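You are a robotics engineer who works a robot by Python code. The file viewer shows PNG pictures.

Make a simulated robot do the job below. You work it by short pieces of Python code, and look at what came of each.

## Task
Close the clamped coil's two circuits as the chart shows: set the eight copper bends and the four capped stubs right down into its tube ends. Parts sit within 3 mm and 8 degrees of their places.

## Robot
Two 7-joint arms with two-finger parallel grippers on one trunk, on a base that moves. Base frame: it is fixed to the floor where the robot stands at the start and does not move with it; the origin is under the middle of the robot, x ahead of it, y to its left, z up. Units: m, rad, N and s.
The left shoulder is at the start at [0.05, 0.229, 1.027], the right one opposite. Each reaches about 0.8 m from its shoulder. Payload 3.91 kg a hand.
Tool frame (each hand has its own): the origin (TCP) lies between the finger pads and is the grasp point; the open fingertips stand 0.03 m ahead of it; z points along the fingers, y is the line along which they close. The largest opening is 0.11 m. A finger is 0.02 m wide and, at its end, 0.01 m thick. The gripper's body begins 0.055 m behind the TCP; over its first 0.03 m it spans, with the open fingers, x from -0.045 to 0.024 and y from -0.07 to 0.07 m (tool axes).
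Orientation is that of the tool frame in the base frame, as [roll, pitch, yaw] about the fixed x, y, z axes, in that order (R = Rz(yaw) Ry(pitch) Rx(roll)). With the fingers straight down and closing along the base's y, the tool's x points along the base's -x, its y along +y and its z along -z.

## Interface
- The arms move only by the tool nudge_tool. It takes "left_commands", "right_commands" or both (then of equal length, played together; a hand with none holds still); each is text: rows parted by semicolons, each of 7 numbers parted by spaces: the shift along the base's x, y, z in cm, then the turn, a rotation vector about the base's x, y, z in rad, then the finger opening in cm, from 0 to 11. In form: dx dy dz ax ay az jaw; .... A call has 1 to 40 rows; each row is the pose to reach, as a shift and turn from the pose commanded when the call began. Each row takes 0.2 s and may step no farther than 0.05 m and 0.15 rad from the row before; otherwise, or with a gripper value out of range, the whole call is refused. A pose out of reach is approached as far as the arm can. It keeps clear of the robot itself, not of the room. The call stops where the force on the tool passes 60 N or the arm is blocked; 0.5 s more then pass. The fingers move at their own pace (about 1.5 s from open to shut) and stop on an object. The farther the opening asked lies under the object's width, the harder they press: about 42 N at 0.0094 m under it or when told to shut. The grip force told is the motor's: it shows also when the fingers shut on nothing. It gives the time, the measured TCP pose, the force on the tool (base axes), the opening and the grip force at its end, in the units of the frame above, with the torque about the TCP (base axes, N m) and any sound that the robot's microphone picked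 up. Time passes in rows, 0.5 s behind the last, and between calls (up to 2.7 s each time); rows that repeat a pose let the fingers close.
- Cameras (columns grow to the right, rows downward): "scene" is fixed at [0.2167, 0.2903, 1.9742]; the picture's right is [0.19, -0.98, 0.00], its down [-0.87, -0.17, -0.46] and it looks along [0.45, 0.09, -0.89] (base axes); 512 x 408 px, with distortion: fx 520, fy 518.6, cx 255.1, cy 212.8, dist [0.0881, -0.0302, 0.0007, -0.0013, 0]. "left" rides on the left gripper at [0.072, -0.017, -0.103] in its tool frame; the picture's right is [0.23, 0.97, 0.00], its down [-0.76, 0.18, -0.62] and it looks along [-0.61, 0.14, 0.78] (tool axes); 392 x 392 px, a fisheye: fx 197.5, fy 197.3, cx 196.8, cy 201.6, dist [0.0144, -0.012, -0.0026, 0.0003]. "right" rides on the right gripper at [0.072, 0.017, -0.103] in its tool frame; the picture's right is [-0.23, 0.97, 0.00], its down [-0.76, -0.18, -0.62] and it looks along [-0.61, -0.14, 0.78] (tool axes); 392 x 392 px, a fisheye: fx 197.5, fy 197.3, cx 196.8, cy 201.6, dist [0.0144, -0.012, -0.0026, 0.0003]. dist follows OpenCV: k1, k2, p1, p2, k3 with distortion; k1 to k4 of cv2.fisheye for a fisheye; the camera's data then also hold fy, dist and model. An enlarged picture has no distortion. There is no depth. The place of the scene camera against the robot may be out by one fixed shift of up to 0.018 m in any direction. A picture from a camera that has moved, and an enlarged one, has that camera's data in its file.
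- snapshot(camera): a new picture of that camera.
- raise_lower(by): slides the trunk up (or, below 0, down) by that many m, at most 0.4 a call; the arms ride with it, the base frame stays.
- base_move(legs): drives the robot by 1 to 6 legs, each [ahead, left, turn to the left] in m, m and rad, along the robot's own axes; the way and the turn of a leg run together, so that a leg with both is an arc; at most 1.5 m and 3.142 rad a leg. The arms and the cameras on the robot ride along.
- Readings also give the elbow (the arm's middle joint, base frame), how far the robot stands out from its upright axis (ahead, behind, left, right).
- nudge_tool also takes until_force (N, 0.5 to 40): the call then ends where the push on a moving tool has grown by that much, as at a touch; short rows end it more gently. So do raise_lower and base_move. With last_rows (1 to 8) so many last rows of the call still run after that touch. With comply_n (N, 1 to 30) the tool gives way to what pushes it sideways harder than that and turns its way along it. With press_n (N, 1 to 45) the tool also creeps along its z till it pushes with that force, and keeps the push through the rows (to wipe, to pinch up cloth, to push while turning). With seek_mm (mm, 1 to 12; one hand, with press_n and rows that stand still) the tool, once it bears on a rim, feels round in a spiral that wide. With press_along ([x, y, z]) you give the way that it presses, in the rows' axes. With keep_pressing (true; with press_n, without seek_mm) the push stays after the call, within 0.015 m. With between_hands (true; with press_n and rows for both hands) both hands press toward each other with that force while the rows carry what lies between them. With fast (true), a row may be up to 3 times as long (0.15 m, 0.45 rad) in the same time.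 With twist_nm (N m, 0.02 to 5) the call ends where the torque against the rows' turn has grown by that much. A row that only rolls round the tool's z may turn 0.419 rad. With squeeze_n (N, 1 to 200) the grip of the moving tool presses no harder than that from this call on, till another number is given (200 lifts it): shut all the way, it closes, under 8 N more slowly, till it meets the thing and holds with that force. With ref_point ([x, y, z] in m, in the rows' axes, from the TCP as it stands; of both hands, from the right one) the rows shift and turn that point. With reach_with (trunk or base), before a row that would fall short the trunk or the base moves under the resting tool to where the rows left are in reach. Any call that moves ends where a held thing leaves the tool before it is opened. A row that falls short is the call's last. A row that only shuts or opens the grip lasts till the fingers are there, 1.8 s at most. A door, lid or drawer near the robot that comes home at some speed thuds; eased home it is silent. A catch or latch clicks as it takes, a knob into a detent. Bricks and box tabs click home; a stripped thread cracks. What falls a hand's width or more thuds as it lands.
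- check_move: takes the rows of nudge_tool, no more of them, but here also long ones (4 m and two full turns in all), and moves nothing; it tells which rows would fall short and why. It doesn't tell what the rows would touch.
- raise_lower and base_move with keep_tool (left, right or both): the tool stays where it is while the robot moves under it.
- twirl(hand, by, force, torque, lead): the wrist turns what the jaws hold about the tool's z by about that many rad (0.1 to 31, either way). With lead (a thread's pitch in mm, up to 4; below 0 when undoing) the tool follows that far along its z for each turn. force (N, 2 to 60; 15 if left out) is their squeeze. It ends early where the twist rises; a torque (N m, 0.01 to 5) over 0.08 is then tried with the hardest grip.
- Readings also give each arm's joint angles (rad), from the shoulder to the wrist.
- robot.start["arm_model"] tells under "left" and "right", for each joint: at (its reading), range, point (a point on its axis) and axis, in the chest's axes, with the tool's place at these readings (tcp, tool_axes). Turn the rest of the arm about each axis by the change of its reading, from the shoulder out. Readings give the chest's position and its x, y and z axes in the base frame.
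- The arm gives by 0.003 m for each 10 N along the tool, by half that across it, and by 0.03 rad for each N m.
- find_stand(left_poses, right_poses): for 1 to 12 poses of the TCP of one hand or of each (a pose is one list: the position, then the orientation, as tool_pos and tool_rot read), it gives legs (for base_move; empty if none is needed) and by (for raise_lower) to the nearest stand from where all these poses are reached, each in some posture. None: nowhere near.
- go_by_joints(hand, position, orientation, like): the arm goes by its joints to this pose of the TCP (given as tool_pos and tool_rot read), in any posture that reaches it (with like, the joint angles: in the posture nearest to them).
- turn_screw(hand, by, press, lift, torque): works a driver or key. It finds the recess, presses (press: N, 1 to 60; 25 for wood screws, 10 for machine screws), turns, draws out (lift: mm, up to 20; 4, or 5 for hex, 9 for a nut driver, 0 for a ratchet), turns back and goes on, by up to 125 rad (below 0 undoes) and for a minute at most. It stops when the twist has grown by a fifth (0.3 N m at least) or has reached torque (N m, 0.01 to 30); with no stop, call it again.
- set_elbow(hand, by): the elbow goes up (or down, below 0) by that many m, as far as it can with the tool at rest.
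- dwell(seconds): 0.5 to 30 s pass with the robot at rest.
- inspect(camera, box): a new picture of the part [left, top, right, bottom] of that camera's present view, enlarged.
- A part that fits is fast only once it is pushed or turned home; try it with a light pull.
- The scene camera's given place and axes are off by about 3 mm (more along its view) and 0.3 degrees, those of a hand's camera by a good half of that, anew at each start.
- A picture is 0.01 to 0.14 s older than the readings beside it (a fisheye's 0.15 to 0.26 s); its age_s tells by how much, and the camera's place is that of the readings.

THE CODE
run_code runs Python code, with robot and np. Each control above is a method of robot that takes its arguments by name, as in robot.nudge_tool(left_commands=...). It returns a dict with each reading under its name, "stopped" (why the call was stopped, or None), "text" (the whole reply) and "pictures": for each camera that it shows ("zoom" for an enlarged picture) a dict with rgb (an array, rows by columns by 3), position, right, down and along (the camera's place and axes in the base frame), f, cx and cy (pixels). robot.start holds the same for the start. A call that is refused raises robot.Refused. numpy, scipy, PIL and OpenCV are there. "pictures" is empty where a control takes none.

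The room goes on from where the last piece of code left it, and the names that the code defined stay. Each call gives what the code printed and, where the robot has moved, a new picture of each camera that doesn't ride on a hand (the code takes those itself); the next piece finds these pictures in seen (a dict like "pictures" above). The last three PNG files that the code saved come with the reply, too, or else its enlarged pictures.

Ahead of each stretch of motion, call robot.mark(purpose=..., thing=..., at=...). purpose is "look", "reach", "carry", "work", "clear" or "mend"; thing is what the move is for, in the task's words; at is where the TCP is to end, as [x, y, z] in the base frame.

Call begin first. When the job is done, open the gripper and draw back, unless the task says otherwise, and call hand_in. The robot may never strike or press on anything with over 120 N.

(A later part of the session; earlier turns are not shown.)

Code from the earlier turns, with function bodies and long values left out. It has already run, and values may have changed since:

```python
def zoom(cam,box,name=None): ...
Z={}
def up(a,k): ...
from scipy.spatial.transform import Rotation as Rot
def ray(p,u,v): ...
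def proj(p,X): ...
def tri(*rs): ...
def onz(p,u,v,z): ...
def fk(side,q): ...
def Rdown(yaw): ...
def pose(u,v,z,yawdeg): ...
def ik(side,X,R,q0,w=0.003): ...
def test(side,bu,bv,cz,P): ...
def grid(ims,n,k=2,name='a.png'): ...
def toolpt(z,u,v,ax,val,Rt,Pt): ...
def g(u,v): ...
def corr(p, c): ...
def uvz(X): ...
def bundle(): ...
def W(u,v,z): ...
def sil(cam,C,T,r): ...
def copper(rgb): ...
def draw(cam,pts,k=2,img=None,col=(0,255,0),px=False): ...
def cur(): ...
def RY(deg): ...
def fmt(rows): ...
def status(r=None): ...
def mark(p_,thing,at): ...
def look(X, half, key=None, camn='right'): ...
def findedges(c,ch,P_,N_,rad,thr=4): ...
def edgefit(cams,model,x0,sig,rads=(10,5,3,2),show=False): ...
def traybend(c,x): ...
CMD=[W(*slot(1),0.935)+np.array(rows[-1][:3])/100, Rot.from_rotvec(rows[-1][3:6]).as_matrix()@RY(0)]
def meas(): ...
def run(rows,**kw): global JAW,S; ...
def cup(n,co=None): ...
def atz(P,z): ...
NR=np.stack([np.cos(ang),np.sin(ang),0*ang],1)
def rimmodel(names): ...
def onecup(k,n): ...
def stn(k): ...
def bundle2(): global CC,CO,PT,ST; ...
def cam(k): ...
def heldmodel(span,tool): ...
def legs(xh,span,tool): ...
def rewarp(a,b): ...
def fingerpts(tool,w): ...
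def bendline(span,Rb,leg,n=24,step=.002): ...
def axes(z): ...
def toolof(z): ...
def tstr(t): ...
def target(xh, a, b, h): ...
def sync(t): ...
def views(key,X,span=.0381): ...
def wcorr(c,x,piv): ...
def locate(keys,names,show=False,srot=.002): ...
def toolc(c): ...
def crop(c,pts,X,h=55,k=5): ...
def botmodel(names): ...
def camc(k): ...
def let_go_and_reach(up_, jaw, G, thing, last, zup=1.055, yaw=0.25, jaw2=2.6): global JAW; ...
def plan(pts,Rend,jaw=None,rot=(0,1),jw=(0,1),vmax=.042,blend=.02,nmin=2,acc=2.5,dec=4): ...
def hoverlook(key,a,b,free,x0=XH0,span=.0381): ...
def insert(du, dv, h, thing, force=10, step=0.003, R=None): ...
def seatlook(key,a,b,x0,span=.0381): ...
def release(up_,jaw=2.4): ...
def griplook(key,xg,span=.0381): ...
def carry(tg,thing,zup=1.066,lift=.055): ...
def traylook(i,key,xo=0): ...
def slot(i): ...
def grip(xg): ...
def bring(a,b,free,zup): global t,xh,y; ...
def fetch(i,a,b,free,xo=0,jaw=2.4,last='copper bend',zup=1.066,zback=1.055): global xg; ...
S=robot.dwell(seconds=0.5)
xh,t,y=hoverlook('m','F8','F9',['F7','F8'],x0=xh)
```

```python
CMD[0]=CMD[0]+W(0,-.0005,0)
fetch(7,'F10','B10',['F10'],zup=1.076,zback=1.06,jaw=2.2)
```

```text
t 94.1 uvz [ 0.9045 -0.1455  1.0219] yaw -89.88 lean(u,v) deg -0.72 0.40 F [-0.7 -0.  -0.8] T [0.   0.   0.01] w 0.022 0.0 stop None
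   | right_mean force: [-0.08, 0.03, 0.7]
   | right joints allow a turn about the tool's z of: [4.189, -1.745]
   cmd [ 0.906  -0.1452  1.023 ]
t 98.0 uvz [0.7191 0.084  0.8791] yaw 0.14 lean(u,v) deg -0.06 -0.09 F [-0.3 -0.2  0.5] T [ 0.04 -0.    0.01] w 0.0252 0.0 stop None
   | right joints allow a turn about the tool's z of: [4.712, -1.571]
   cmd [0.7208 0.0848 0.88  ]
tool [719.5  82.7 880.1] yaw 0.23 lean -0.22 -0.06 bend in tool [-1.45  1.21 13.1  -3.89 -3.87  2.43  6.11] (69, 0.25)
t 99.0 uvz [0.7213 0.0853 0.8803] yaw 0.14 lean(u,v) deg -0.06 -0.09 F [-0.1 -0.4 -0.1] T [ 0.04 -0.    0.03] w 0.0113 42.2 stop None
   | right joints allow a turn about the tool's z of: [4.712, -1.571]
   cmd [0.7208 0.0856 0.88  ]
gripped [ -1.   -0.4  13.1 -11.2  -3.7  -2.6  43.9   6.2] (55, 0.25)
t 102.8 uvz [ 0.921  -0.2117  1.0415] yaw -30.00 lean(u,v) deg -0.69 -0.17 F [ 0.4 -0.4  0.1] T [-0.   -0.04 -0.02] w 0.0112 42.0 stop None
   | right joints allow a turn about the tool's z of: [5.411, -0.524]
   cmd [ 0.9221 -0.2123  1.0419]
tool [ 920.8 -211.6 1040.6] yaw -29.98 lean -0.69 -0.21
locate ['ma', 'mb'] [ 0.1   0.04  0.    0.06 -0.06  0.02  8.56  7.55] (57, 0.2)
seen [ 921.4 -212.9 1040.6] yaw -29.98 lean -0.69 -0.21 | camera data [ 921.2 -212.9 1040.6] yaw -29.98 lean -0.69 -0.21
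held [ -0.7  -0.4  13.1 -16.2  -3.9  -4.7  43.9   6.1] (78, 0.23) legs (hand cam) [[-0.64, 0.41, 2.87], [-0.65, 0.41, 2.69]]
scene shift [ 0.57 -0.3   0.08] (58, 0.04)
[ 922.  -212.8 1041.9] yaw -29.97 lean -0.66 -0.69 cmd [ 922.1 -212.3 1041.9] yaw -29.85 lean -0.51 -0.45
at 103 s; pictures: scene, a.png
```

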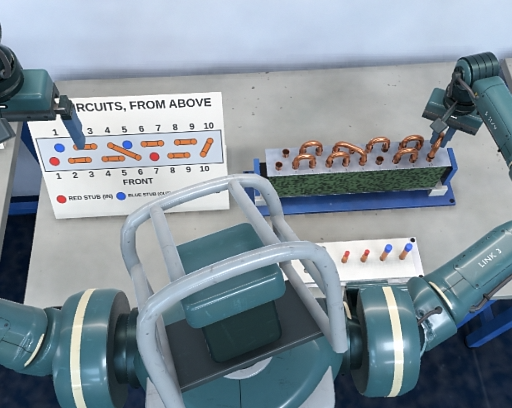

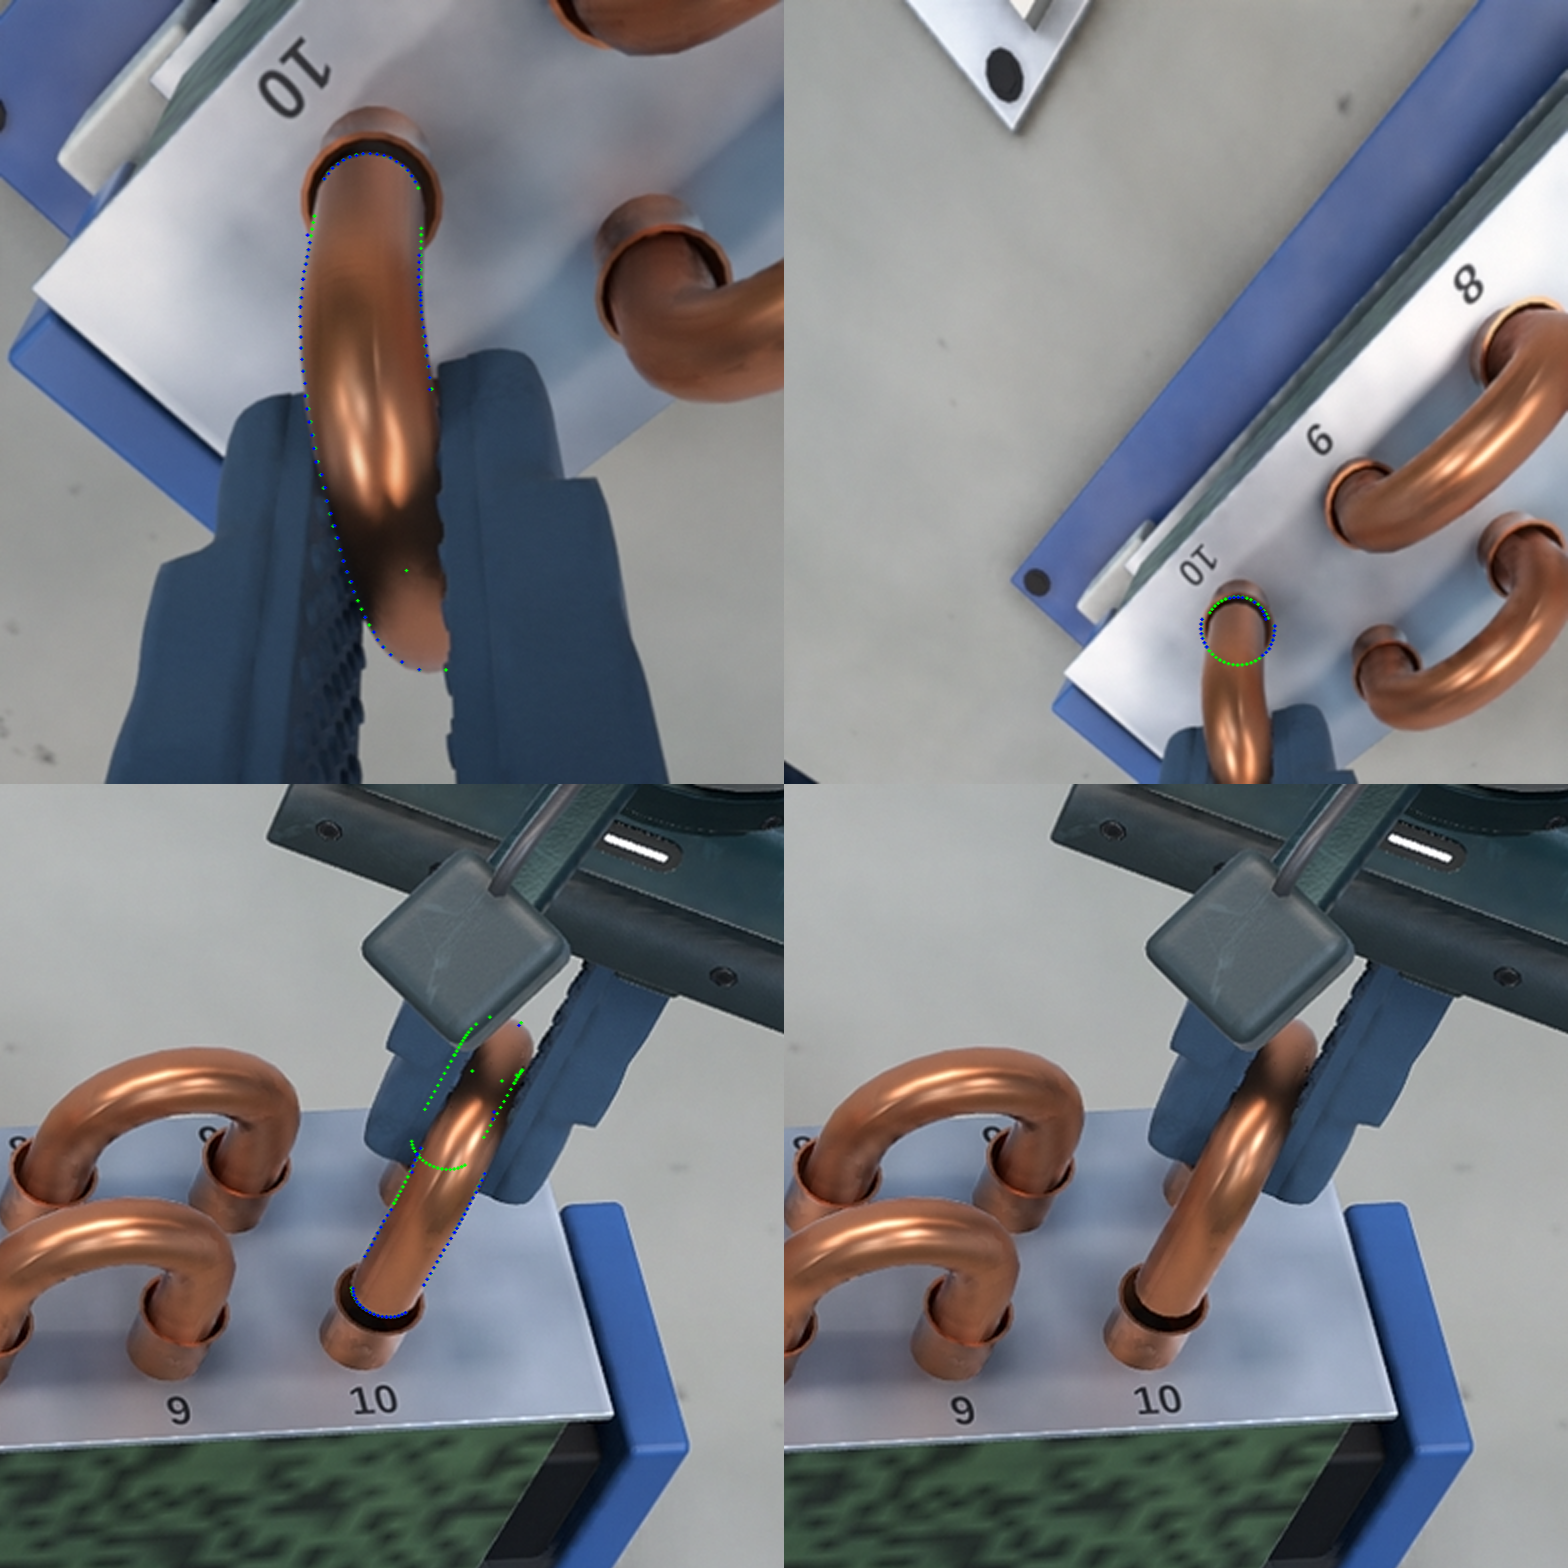

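```python
insert(.0002,-.0002,.003,'copper bend',force=8)
seatlook('n','F10','B10',xh)
look(W(*slot(11.5),.865),.07,'st1');look(W(*slot(9.5),.865),.07,'st2');look(W(*slot(10.5),.865),.075,'st3','left');look(W(*slot(10.5),.865),.1,'st4','scene')
grid([up(Z[k]['rgb'],2)[:784,-784:] for k in('st1','st2','st3','st4')],2,1,name='b.png')
```

```text
t 105.5 uvz [ 0.9221 -0.212   1.0219] yaw -29.83 lean(u,v) deg -0.41 -0.60 F [ 1.6 -0.9  2.2] T [-0.04  0.02  0.  ] w 0.0112 42.2 stop stopped in row 11 (right hand): the force on the tool changed by as much as was asked; the commanded pose now lies on the row's line, as far along as the tool got
   | right joints allow a turn about the tool's z of: [5.411, -0.524]
   | stopped in row 11 (right hand): the force on the tool changed by as much as was asked; the commanded pose now lies on the row's line, as far along as the tool got
   cmd [ 0.9221 -0.212   1.0219]
tool [ 922.  -212.  1022.2] yaw -29.86 lean -0.33 -0.35
slip [  0.5   0.   -0.5 -17.9   0.9  -1.5   0.    0. ] legs [[0.6, 0.4, -15.8], [0.7, 0.5, -15.8]]
Traceback (most recent call last):
  File "code47", line 4, in <module>
    look(W(*slot(11.5),.865),.07,'st1');look(W(*slot(9.5),.865),.07,'st2');look(W(*slot(10.5),.865),.075,'st3','left');look(W(*slot(10.5),.865),.1,'st4','scene')
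                                        ~~~~^^^^^^^^^^^^^^^^^^^^^^^^^^^^^^
  File "code12", line 34, in look
    z=zoom(camn,[int(max(0,c[0]-h)),int(max(0,c[1]-h)),int(min(Ww,c[0]+h)),int(min(Hh,c[1]+h))])
  File "code2", line 4, in zoom
    r=robot.inspect(camera=cam,box=box); z=r['pictures']['zoom']
Refused: -11 is not a number from 0 to 392
at 105 s; pictures: scene, a.png
```

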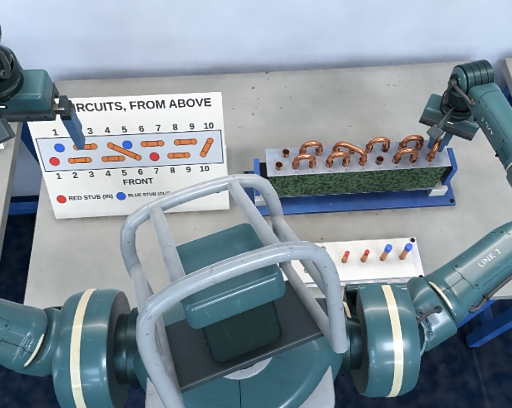

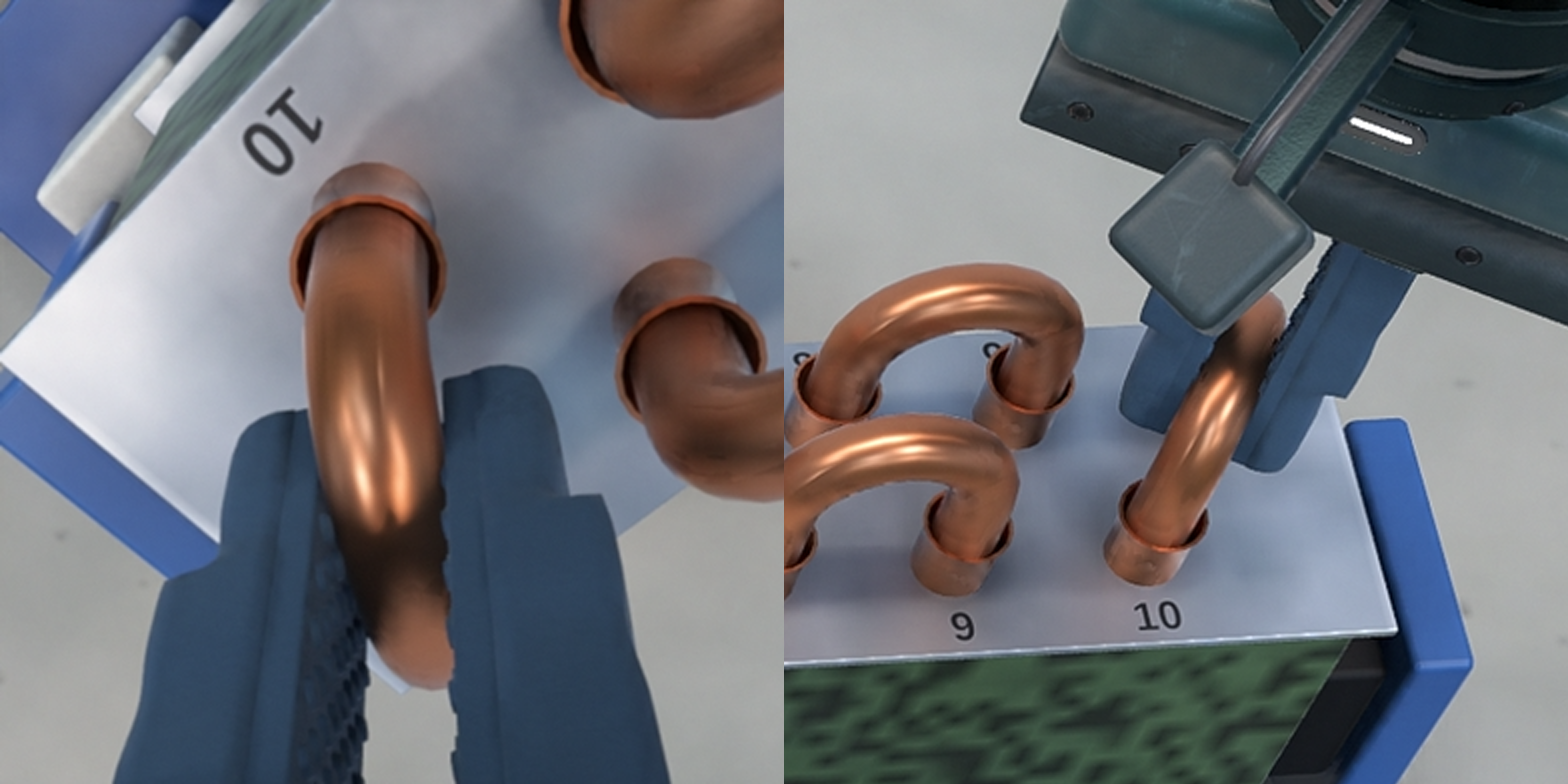

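```python
look(W(*slot(10.5),.865),.075,'st3','left');look(W(*slot(10.5),.865),.1,'st4','scene')
PROF={'red':[(0,.00635),(.036,.00635),(.047,.0053),(.061,.0053)],'blue':[(0,.00635),(.066,.0078),(.0795,.0078)]}
def rings(kind,B,ax=np.array([0,0,1.])): return np.vstack([B+ax*h+NR[::2]*r for h,r in PROF[kind]])
ims=[]
for k in ('g8','st3','st4','l2'):
    c=cam(k); ims.append(draw(c,np.vstack([rings('red' if i<11 else 'blue',W(*slot(i),.8223)) for i in range(9,13)]))[:784,-900:][:,:784])
grid(ims,2,1)
```

```text
at 105 s; pictures: a.png
```

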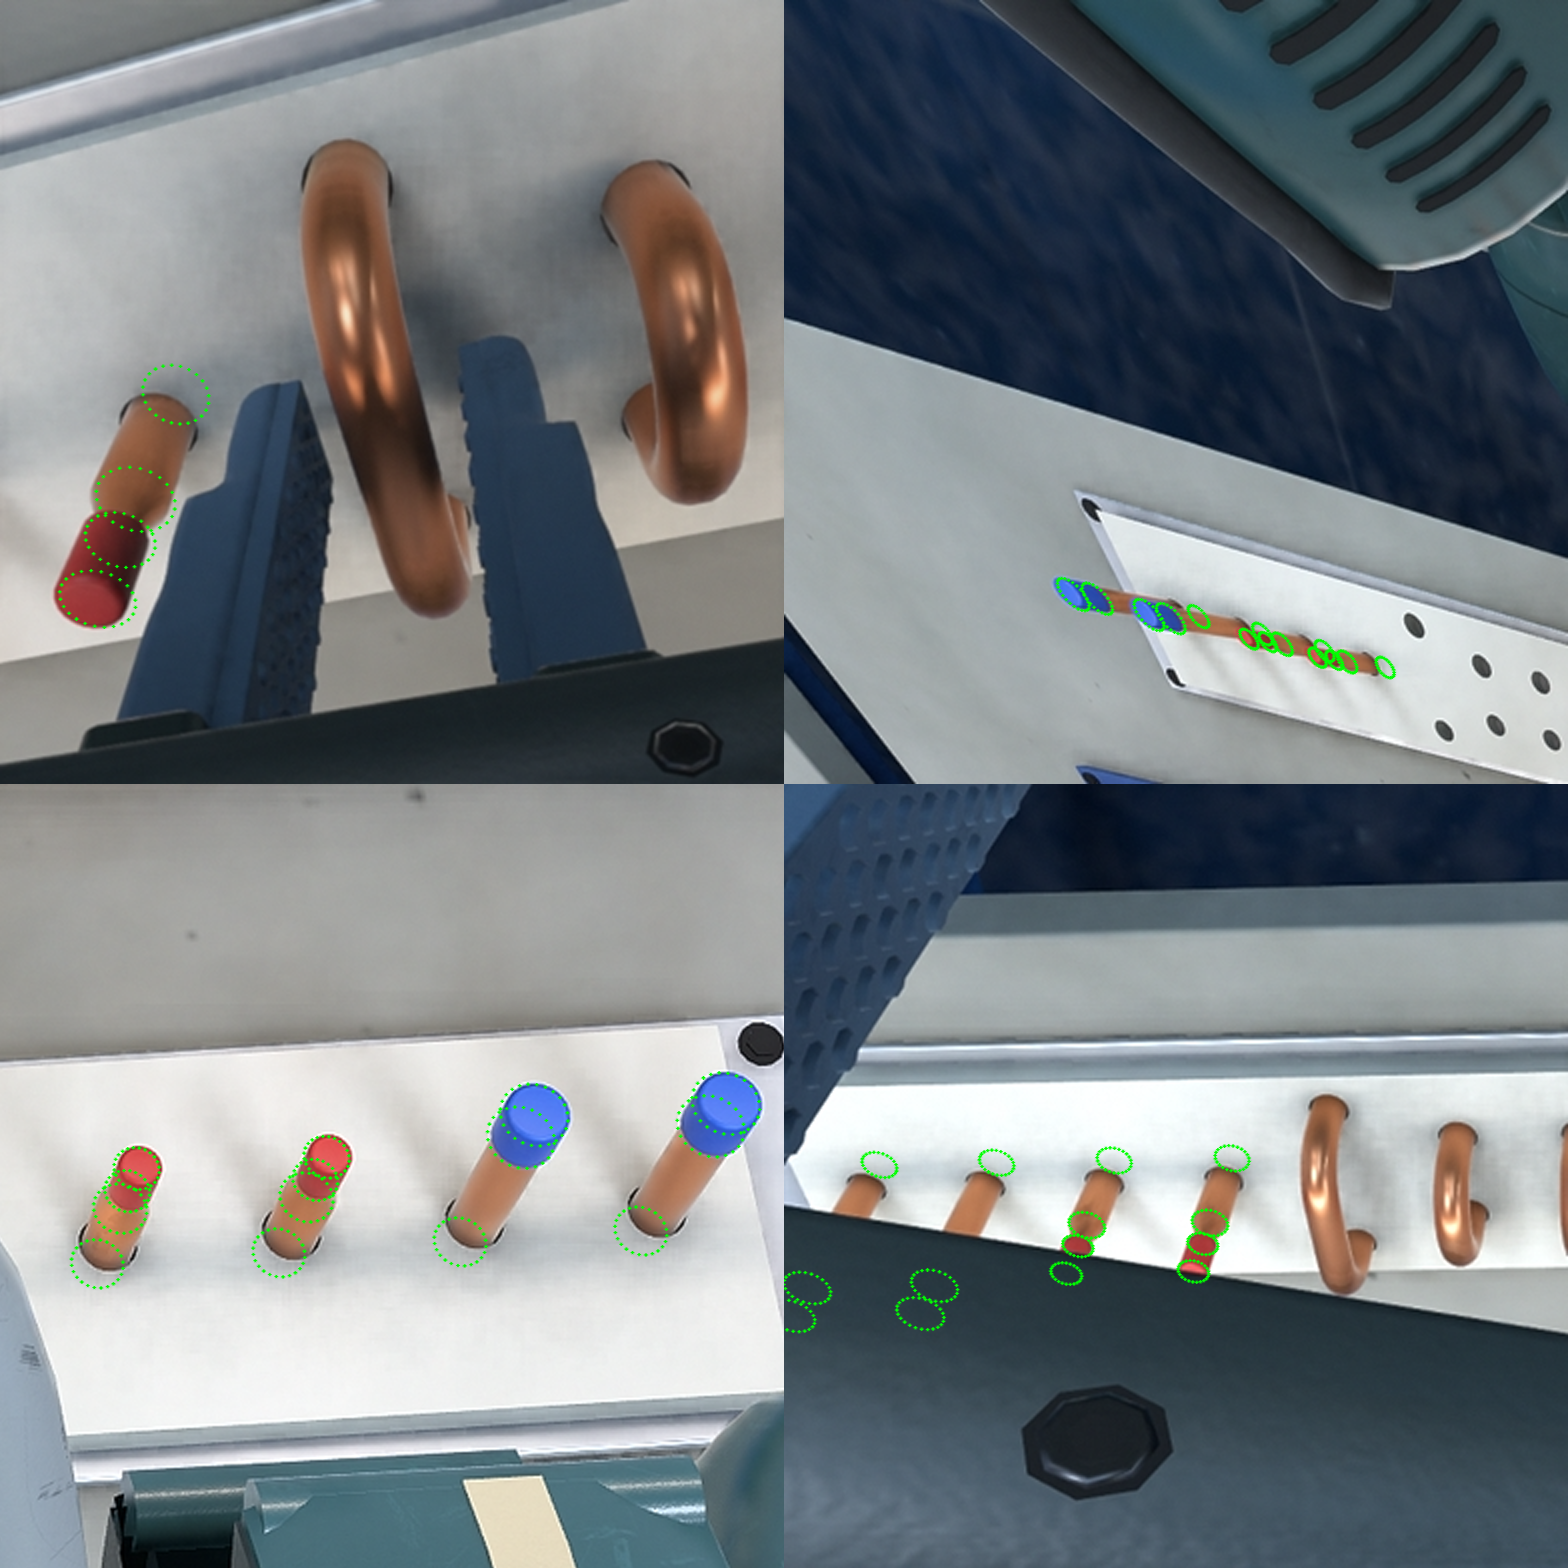

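```python
_copper=copper
def copper2(rgb):
    d=_copper(rgb); return np.maximum(d,-d-60)
LEN={'red':.061,'blue':.0795}; CAPR={'red':.0049,'blue':.0075}
def stubmodel(kind,tool,intray):
    # x: top centre in the tool frame (3), tilt (2), length, radius
    def m(c,x):
        R_=tool[1]@Rot.from_rotvec([x[3],x[4],0]).as_matrix(); O=tool[0]+tool[1]@x[:3]; L=LEN[kind]
        ds=np.arange(.028 if kind=='red' else .024,L-(.016 if intray else .002),.0015)
        P_,N_=sil(c,O+ds[:,None]*R_[:,2],np.tile(R_[:,2],(len(ds),1)),x[6]); P_=[P_];N_=[N_]
        d=tool[1].T@(c['position']-tool[0]); d[2]=0; d/=np.linalg.norm(d)
        n=NR[NR@d<-.3]@R_.T; P_.append(O+R_[:,2]*.0005+n*CAPR[kind]);N_.append(n)
        if not intray: n=NR[NR@d>.4]@R_.T; P_.append(O+R_[:,2]*x[5]+n*x[6]);N_.append(n)
        return np.vstack(P_),np.vstack(N_)
    return m
def stubfit(cs,kind,t,x0,sig,intray,rads=(12,8,4,3,2)):
    global copper
    copper=copper2
    try: return edgefit(cs,stubmodel(kind,t,intray),x0,sig,rads=rads,show=True)
    finally: copper=_copper
def stubtray(kind,key,x0=None):
    look(CMD[0]+[0,0,-.025],.04,key); c=camc(key); t=toolc(c)
    if x0 is None:
        r0=Rot.from_matrix(t[1].T@RY(.27)).as_rotvec()
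        x0=[0,0,(t[0][2]+meas()[0][2]+CMD[0][2]-.0007)/3-.8223-LEN[kind],r0[0],r0[1],LEN[kind],.0061]; sig=[.002,.002,.0003,.01,.003,1e-5,.0002]
    else: x0=np.array(x0);x0[1]=0; sig=[.001,.001,.0003,.02,.003,1e-5,.0002]
    x,info,im=stubfit([c],kind,t,x0,sig,True); print('tool',tstr(t),'stub',np.round(x*1000,1),info); return x,im[0]
GZ={'red':.877,'blue':.912}
let_go_and_reach(0,2.2,W(*slot(12),GZ['blue']),'blue stub','copper bend',jaw2=2.8,zup=1.056,yaw=.3)
xg,im=stubtray('blue','sg'); grid([im],1,1); print(S['right_joint angles'])
```

```text
t 106.0 uvz [ 0.9221 -0.2117  1.0221] yaw -29.83 lean(u,v) deg -0.41 -0.60 F [ 0.3 -0.6 -1.3] T [-0.04  0.01  0.02] w 0.0221 0.1 stop None
   | right_mean force: [-0.03, -0.07, 1.25]
   | right joints allow a turn about the tool's z of: [5.411, -0.524]
   cmd [ 0.9223 -0.2125  1.0221]
t 108.6 uvz [ 0.7214 -0.1384  0.9109] yaw -0.03 lean(u,v) deg -0.06 -0.21 F [-0.2  0.1 -0.2] T [-0.    0.03  0.01] w 0.0283 0.1 stop None
   | right joints allow a turn about the tool's z of: [5.411, -0.349]
   cmd [ 0.7219 -0.1402  0.912 ]
tool [ 723.4 -140.3  911.1] yaw 0.07 lean -0.19 -0.22 stub [-0.4 -1.   9.4 -1.9 -4.  79.5  6. ] (67, 0.24)
[1.773, 1.613, -2.061, 2.227, -1.759, 1.353, -2.506]
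at 109 s; pictures: scene, a.png
```

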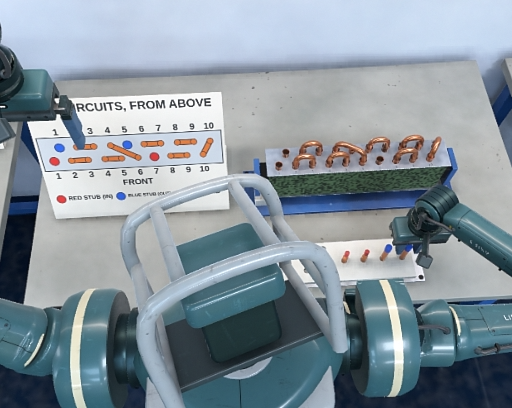

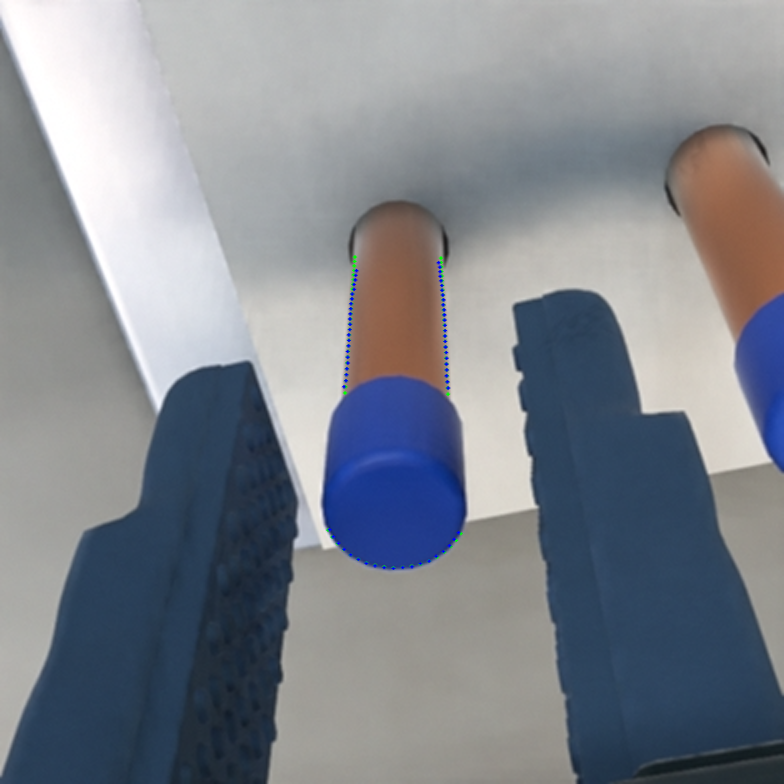

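```python
def stubtarget(x,n,h,yaw):
    R_=RY(yaw)@Rot.from_rotvec([x[3],x[4],0]).as_matrix().T; return cup(n)+[0,0,h+x[5]]-R_@x[:3],R_
def stubend(x,t): return t[0]+t[1]@x[:3]+(t[1]@Rot.from_rotvec([x[3],x[4],0]).as_matrix())[:,2]*x[5]
def stubhover(kind,n,free,x0):
    P_,R_=CMD; look(P_+R_@[0,0,.038],.042,'ma');look(P_+R_@[0.02,0,x0[2]+x0[5]],.075,'mb');look(cup(n)+[0,0,.025],.085,'ms','scene')
    f,im0=locate(['ma','mb'],free,show=True); t=toolc(f('ma')); print('seen',tstr(t),'| camera data',tstr(toolc(camc('ma'))),'| cmd',tstr(CMD))
    x,info,im=stubfit([f('ma')],kind,t,x0,[.0007,.0005,.0003,.02,.01,.0005,.0002],False,rads=(6,4,3,2))
    print('held',np.round(x*1000,1),info,'end',np.round(uvz(stubend(x,t)-cup(n))*1000,2))
    hm=stubmodel(kind,t,False)
    y,info,ims=edgefit([cam('ms')],lambda c,y:(hm(c,x)[0]+W(*y),hm(c,x)[1]),[0,0,0],[.001,.001,.0005],rads=(4,3,2),show=True)
    print('scene shift',np.round(y*1000,2),info)
    grid([im[0],im0[1],ims[0][:784,100:884],up(Z['ms']['rgb'],2)[:784,100:884]],2,1); return x,t
grip(xg)
xs,_=stubtray('blue','sg2',xg)
carry(stubtarget(xs,'B5',.005,-90),'blue stub',zup=1.112,lift=.06)
xs,t=stubhover('blue','B5',['B5'],xs)
```

```text
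t 109.6 uvz [ 0.7216 -0.1398  0.9118] yaw 0.03 lean(u,v) deg 0.06 0.21 F [0.4 0.4 0.6] T [ 0.04 -0.01  0.03] w 0.0132 42.1 stop None
   | right joints allow a turn about the tool's z of: [5.411, -0.349]
   cmd [ 0.7219 -0.1409  0.912 ]
tool [ 720.8 -140.1  912.5] yaw 0.10 lean -0.14 0.30 stub [-1.6 -0.5  9.4  5.4 -4.1 79.5  6.1] (64, 0.22)
t 113.8 uvz [ 0.9387 -0.0294  1.0748] yaw -90.05 lean(u,v) deg 0.32 0.34 F [ 0.3 -0.3  0.2] T [-0.01 -0.02  0.01] w 0.0132 42.1 stop None
   | right joints allow a turn about the tool's z of: [4.014, -2.094]
   cmd [ 0.9387 -0.0306  1.0747]
locate ['ma', 'mb'] [-0.57 -0.14 -0.04 -0.02  0.52 -0.17  8.73  7.49] (63, 0.26)
seen [ 938.6  -31.7 1076.1] yaw -89.97 lean 0.37 0.40 | camera data [ 939.2  -31.6 1076.2] yaw -89.96 lean 0.40 0.40 | cmd [ 938.7  -30.6 1074.7] yaw -90.00 lean 0.31 0.24
held [-1.7 -0.7  9.3  3.5  0.7 79.7  6.1] (65, 0.26) end [ 0.33 -0.13  6.31]
scene shift [1.04 0.44 0.09] (37, 0.32)
at 114 s; pictures: scene, a.png
```

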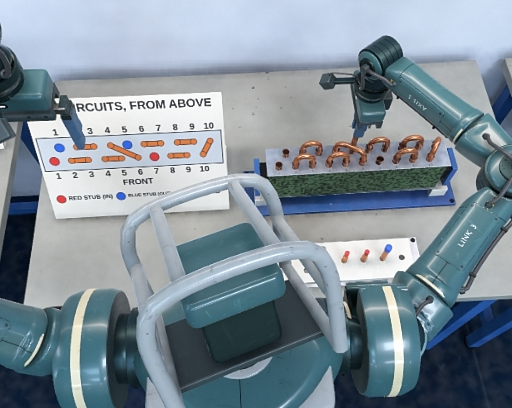

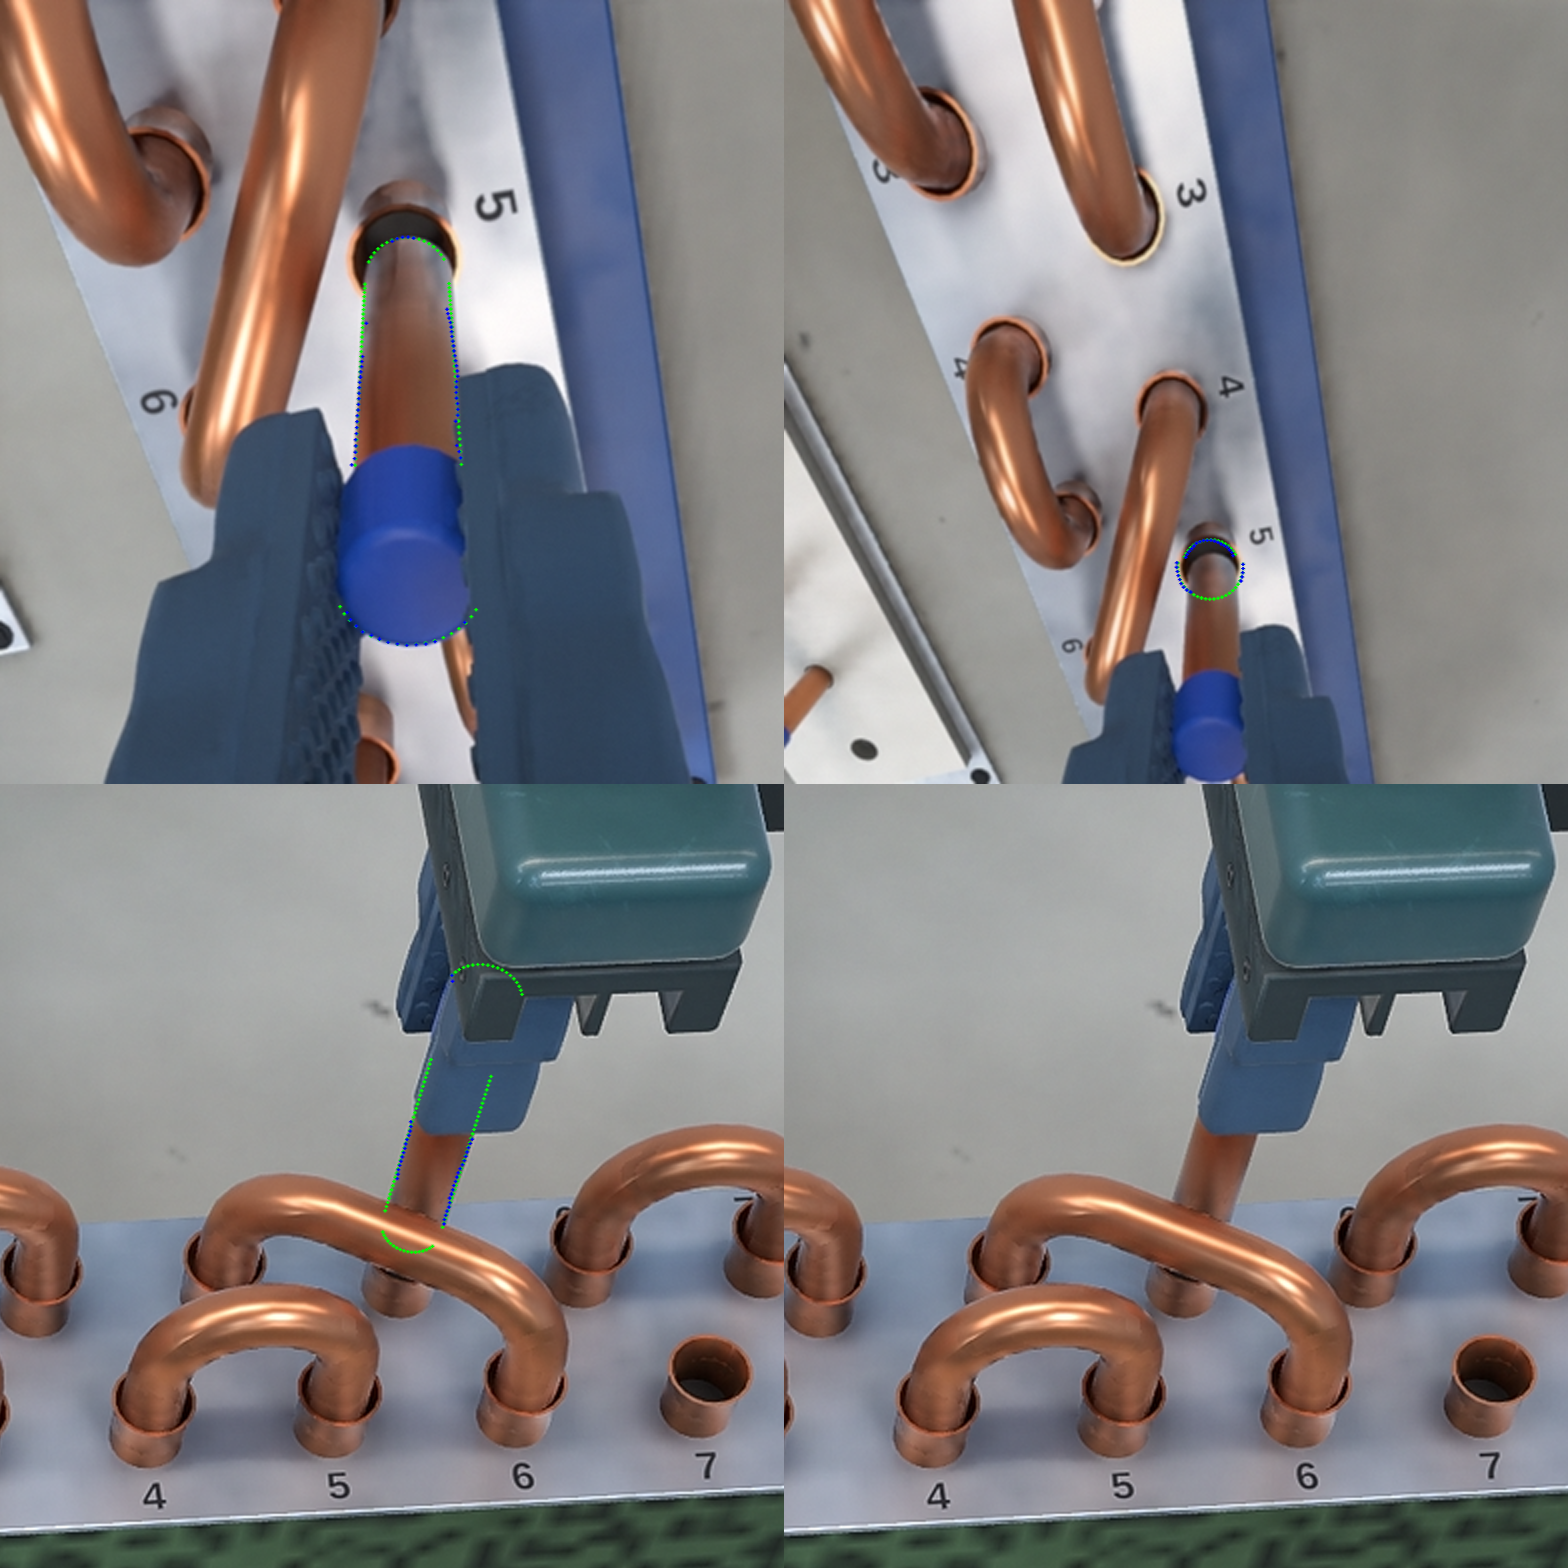

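```python
def stubseat(kind,n,x0):
    P_,R_=CMD; look(P_+R_@[0,0,.038],.042,'na');look(cup(n)+[0,0,.025],.085,'ns','scene'); c=camc('na'); t=toolc(c)
    x,info,im=stubfit([c],kind,t,x0,[.0007,.0005,.0007,.02,.01,.00001,.0002],True,rads=(6,4,3,2))
    t=((t[0]+meas()[0])/2,t[1]); CMD[0][2]=t[0][2]
    print('slip',np.round((x-x0)*1000,1),'end',np.round(uvz(stubend(x0,t)-cup(n))*1000,1))
    grid([up(Z['na']['rgb'],2),up(Z['ns']['rgb'],2)[:784,100:884]],2,1)
insert(-.0003,0,.0058,'blue stub',force=6)
stubseat('blue','B5',xs)
```

```text
t 116.5 uvz [ 0.9374 -0.0301  1.0553] yaw -89.94 lean(u,v) deg 0.43 0.34 F [-1.  -0.   0.8] T [-0.02  0.01  0.01] w 0.0132 42.1 stop stopped in row 11 (right hand): the force on the tool changed by as much as was asked; the commanded pose now lies on the row's line, as far along as the tool got
   | right joints allow a turn about the tool's z of: [4.014, -2.094]
   | stopped in row 11 (right hand): the force on the tool changed by as much as was asked; the commanded pose now lies on the row's line, as far along as the tool got
   cmd [ 0.9374 -0.0301  1.0553]
slip [-0.1 -0.1  0.2 -1.8 -5.3  0.  -0.1] end [ -0.8   0.8 -15.2]
at 116 s; pictures: scene, a.png
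```

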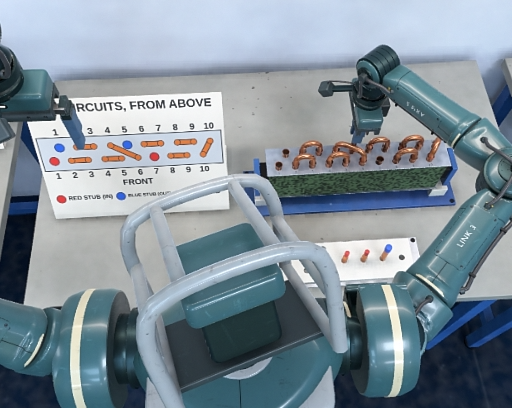

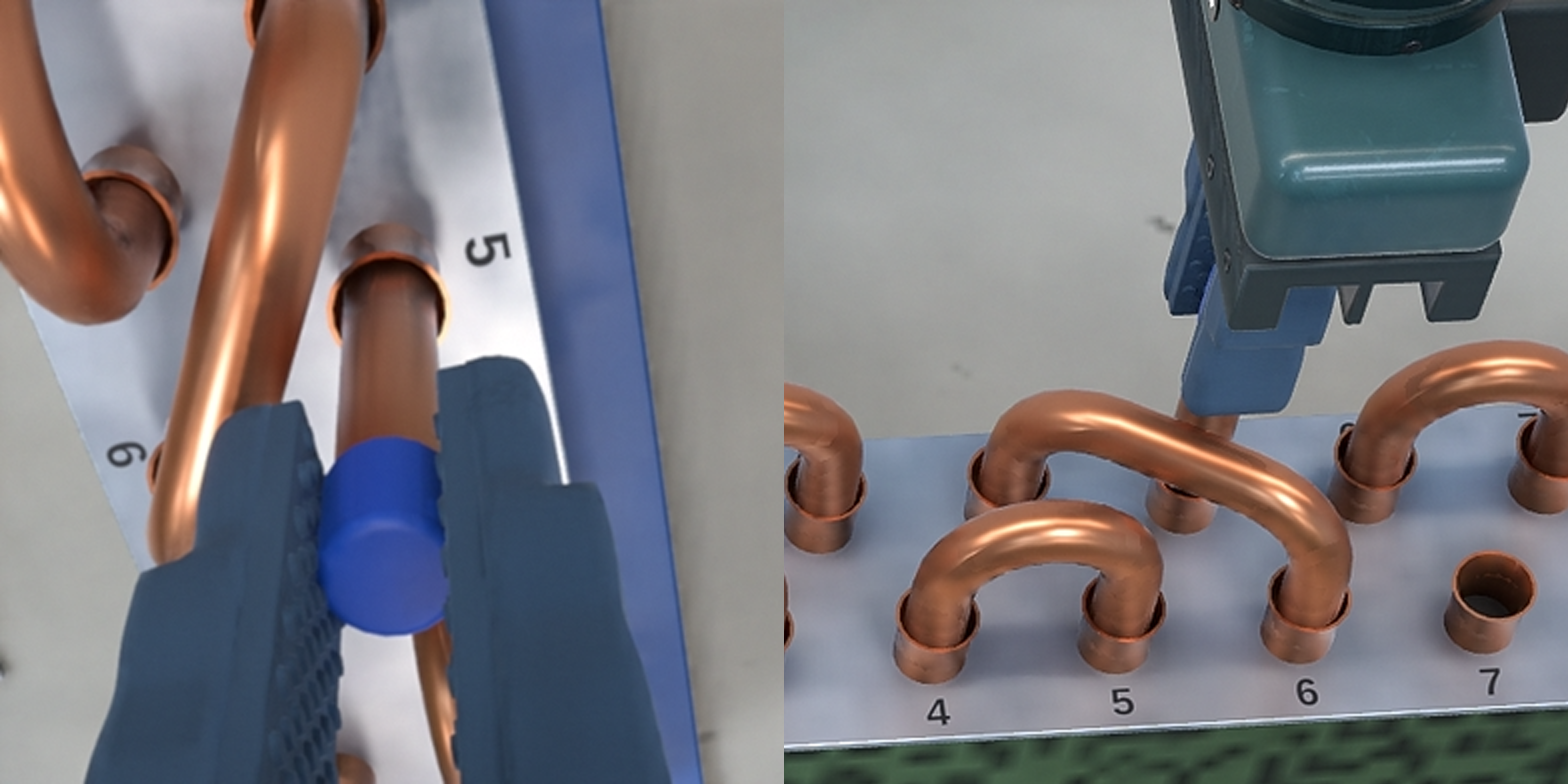

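```python
let_go_and_reach(0,2.6,W(*slot(10),GZ['red']),'red stub','blue stub',jaw2=2.6,zup=1.088,yaw=.3)
xg,im=stubtray('red','sg'); look(cup('B5')+[0,0,.02],.085,'s2','scene');grid([im,up(Z['s2']['rgb'],2)[:784,100:884]],2,1)
```

```text
t 117.0 uvz [ 0.9378 -0.0303  1.0552] yaw -90.05 lean(u,v) deg 0.32 0.34 F [ 0.1 -0.5  0.5] T [ 0.03 -0.01  0.  ] w 0.0265 0.0 stop None
   | right_mean force: [-0.06, -0.29, 0.21]
   | right joints allow a turn about the tool's z of: [4.014, -2.094]
   cmd [ 0.9384 -0.0306  1.0546]
t 120.8 uvz [ 0.7213 -0.0503  0.8766] yaw 0.20 lean(u,v) deg -0.06 0.09 F [-0.   1.   0.1] T [-0.01  0.   -0.02] w 0.0265 0.2 stop None
   | right joints allow a turn about the tool's z of: [5.061, -0.873]
   cmd [ 0.7214 -0.0502  0.877 ]
tool [721.4 -50.1 876.2] yaw 0.22 lean -0.07 0.07 stub [-1.8 -0.2 -6.9 -0.7 -1.4 61.   6.3] (40, 0.12)
at 121 s; pictures: scene, a.png
```

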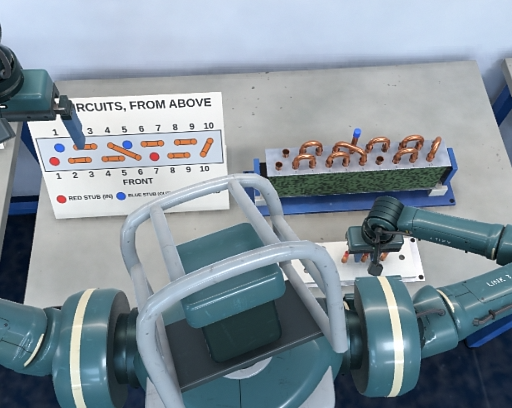

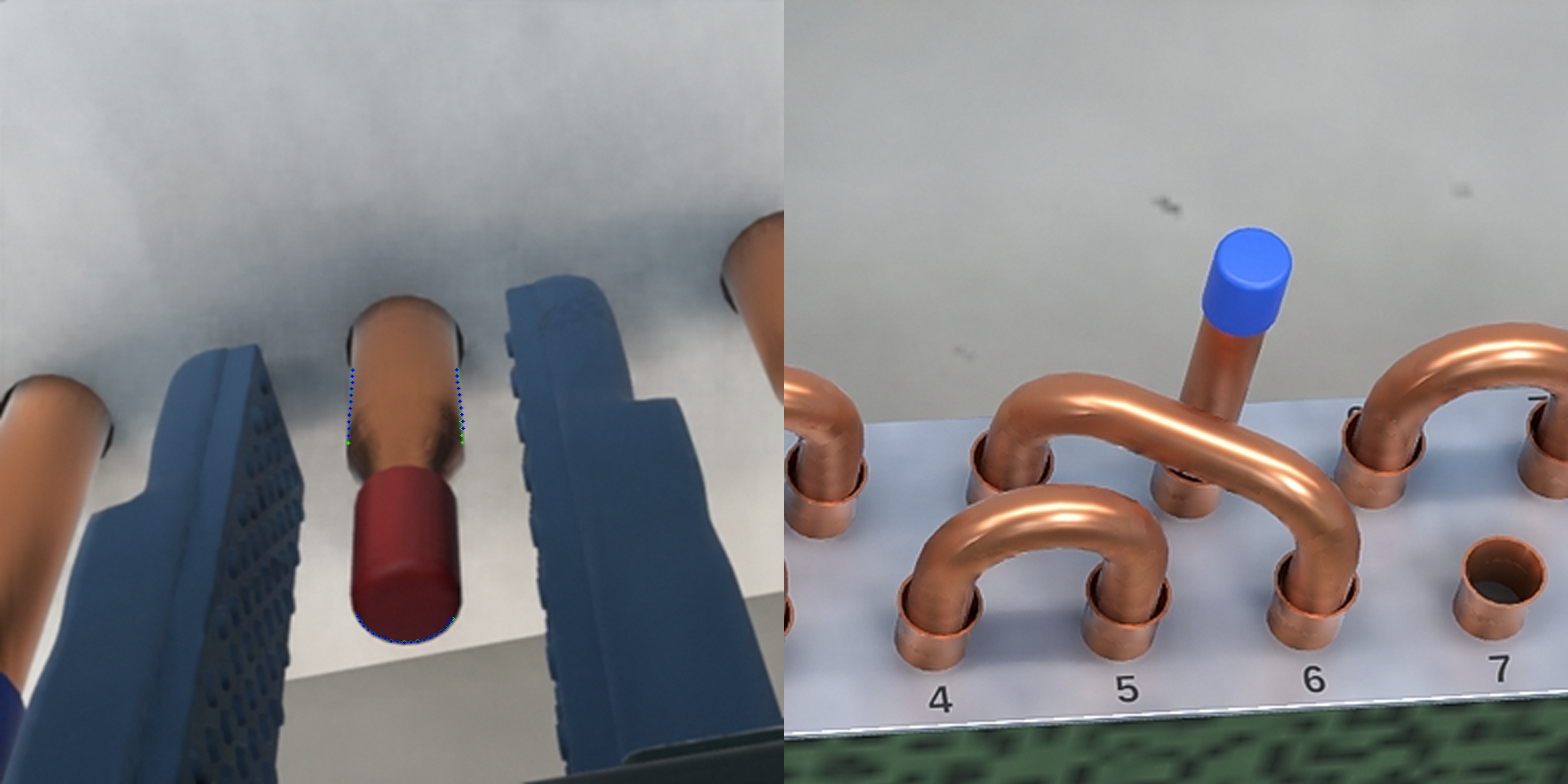

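```python
grip(xg)
xs,_=stubtray('red','sg2',xg)
carry(stubtarget(xs,'F7',.005,.3),'red stub',zup=1.052,lift=.055)
xs,t=stubhover('red','F7',['F7'],xs)
```

```text
t 121.8 uvz [ 0.7214 -0.0503  0.8765] yaw 0.20 lean(u,v) deg -0.06 0.09 F [-0.2  0.1  1.2] T [ 0.01 -0.    0.01] w 0.0112 42.2 stop None
   | right joints allow a turn about the tool's z of: [5.061, -0.873]
   cmd [ 0.7214 -0.0504  0.877 ]
tool [721.5 -50.1 876.1] yaw 0.21 lean -0.06 0.08 stub [-4.1 -0.7 -7.  48.6 -1.7 61.   5.6] (19, 0.73)
t 124.7 uvz [ 0.9019 -0.0884  1.0397] yaw 0.18 lean(u,v) deg -0.24 2.73 F [-0.7 -0.2 -0.1] T [-0.    0.02  0.02] w 0.0112 42.0 stop None
   | right joints allow a turn about the tool's z of: [5.585, -0.349]
   cmd [ 0.9014 -0.0884  1.0399]
locate ['ma', 'mb'] [-0.89  0.38 -0.39  0.53  0.79  0.17  8.56  7.49] (49, 0.29)
seen [ 900.9  -89.4 1040.2] yaw 0.24 lean -0.21 2.90 | camera data [ 901.9  -89.9 1040.6] yaw 0.24 lean -0.17 2.87 | cmd [ 901.4  -88.4 1039.9] yaw 0.28 lean -0.11 2.78
held [-4.4 -0.7 -7.  29.6 -7.2 61.   5. ] (31, 0.61) end [0.44 0.78 5.33]
scene shift [-0.75 -1.26 -0.01] (23, 0.56)
at 125 s; pictures: scene, a.png
```

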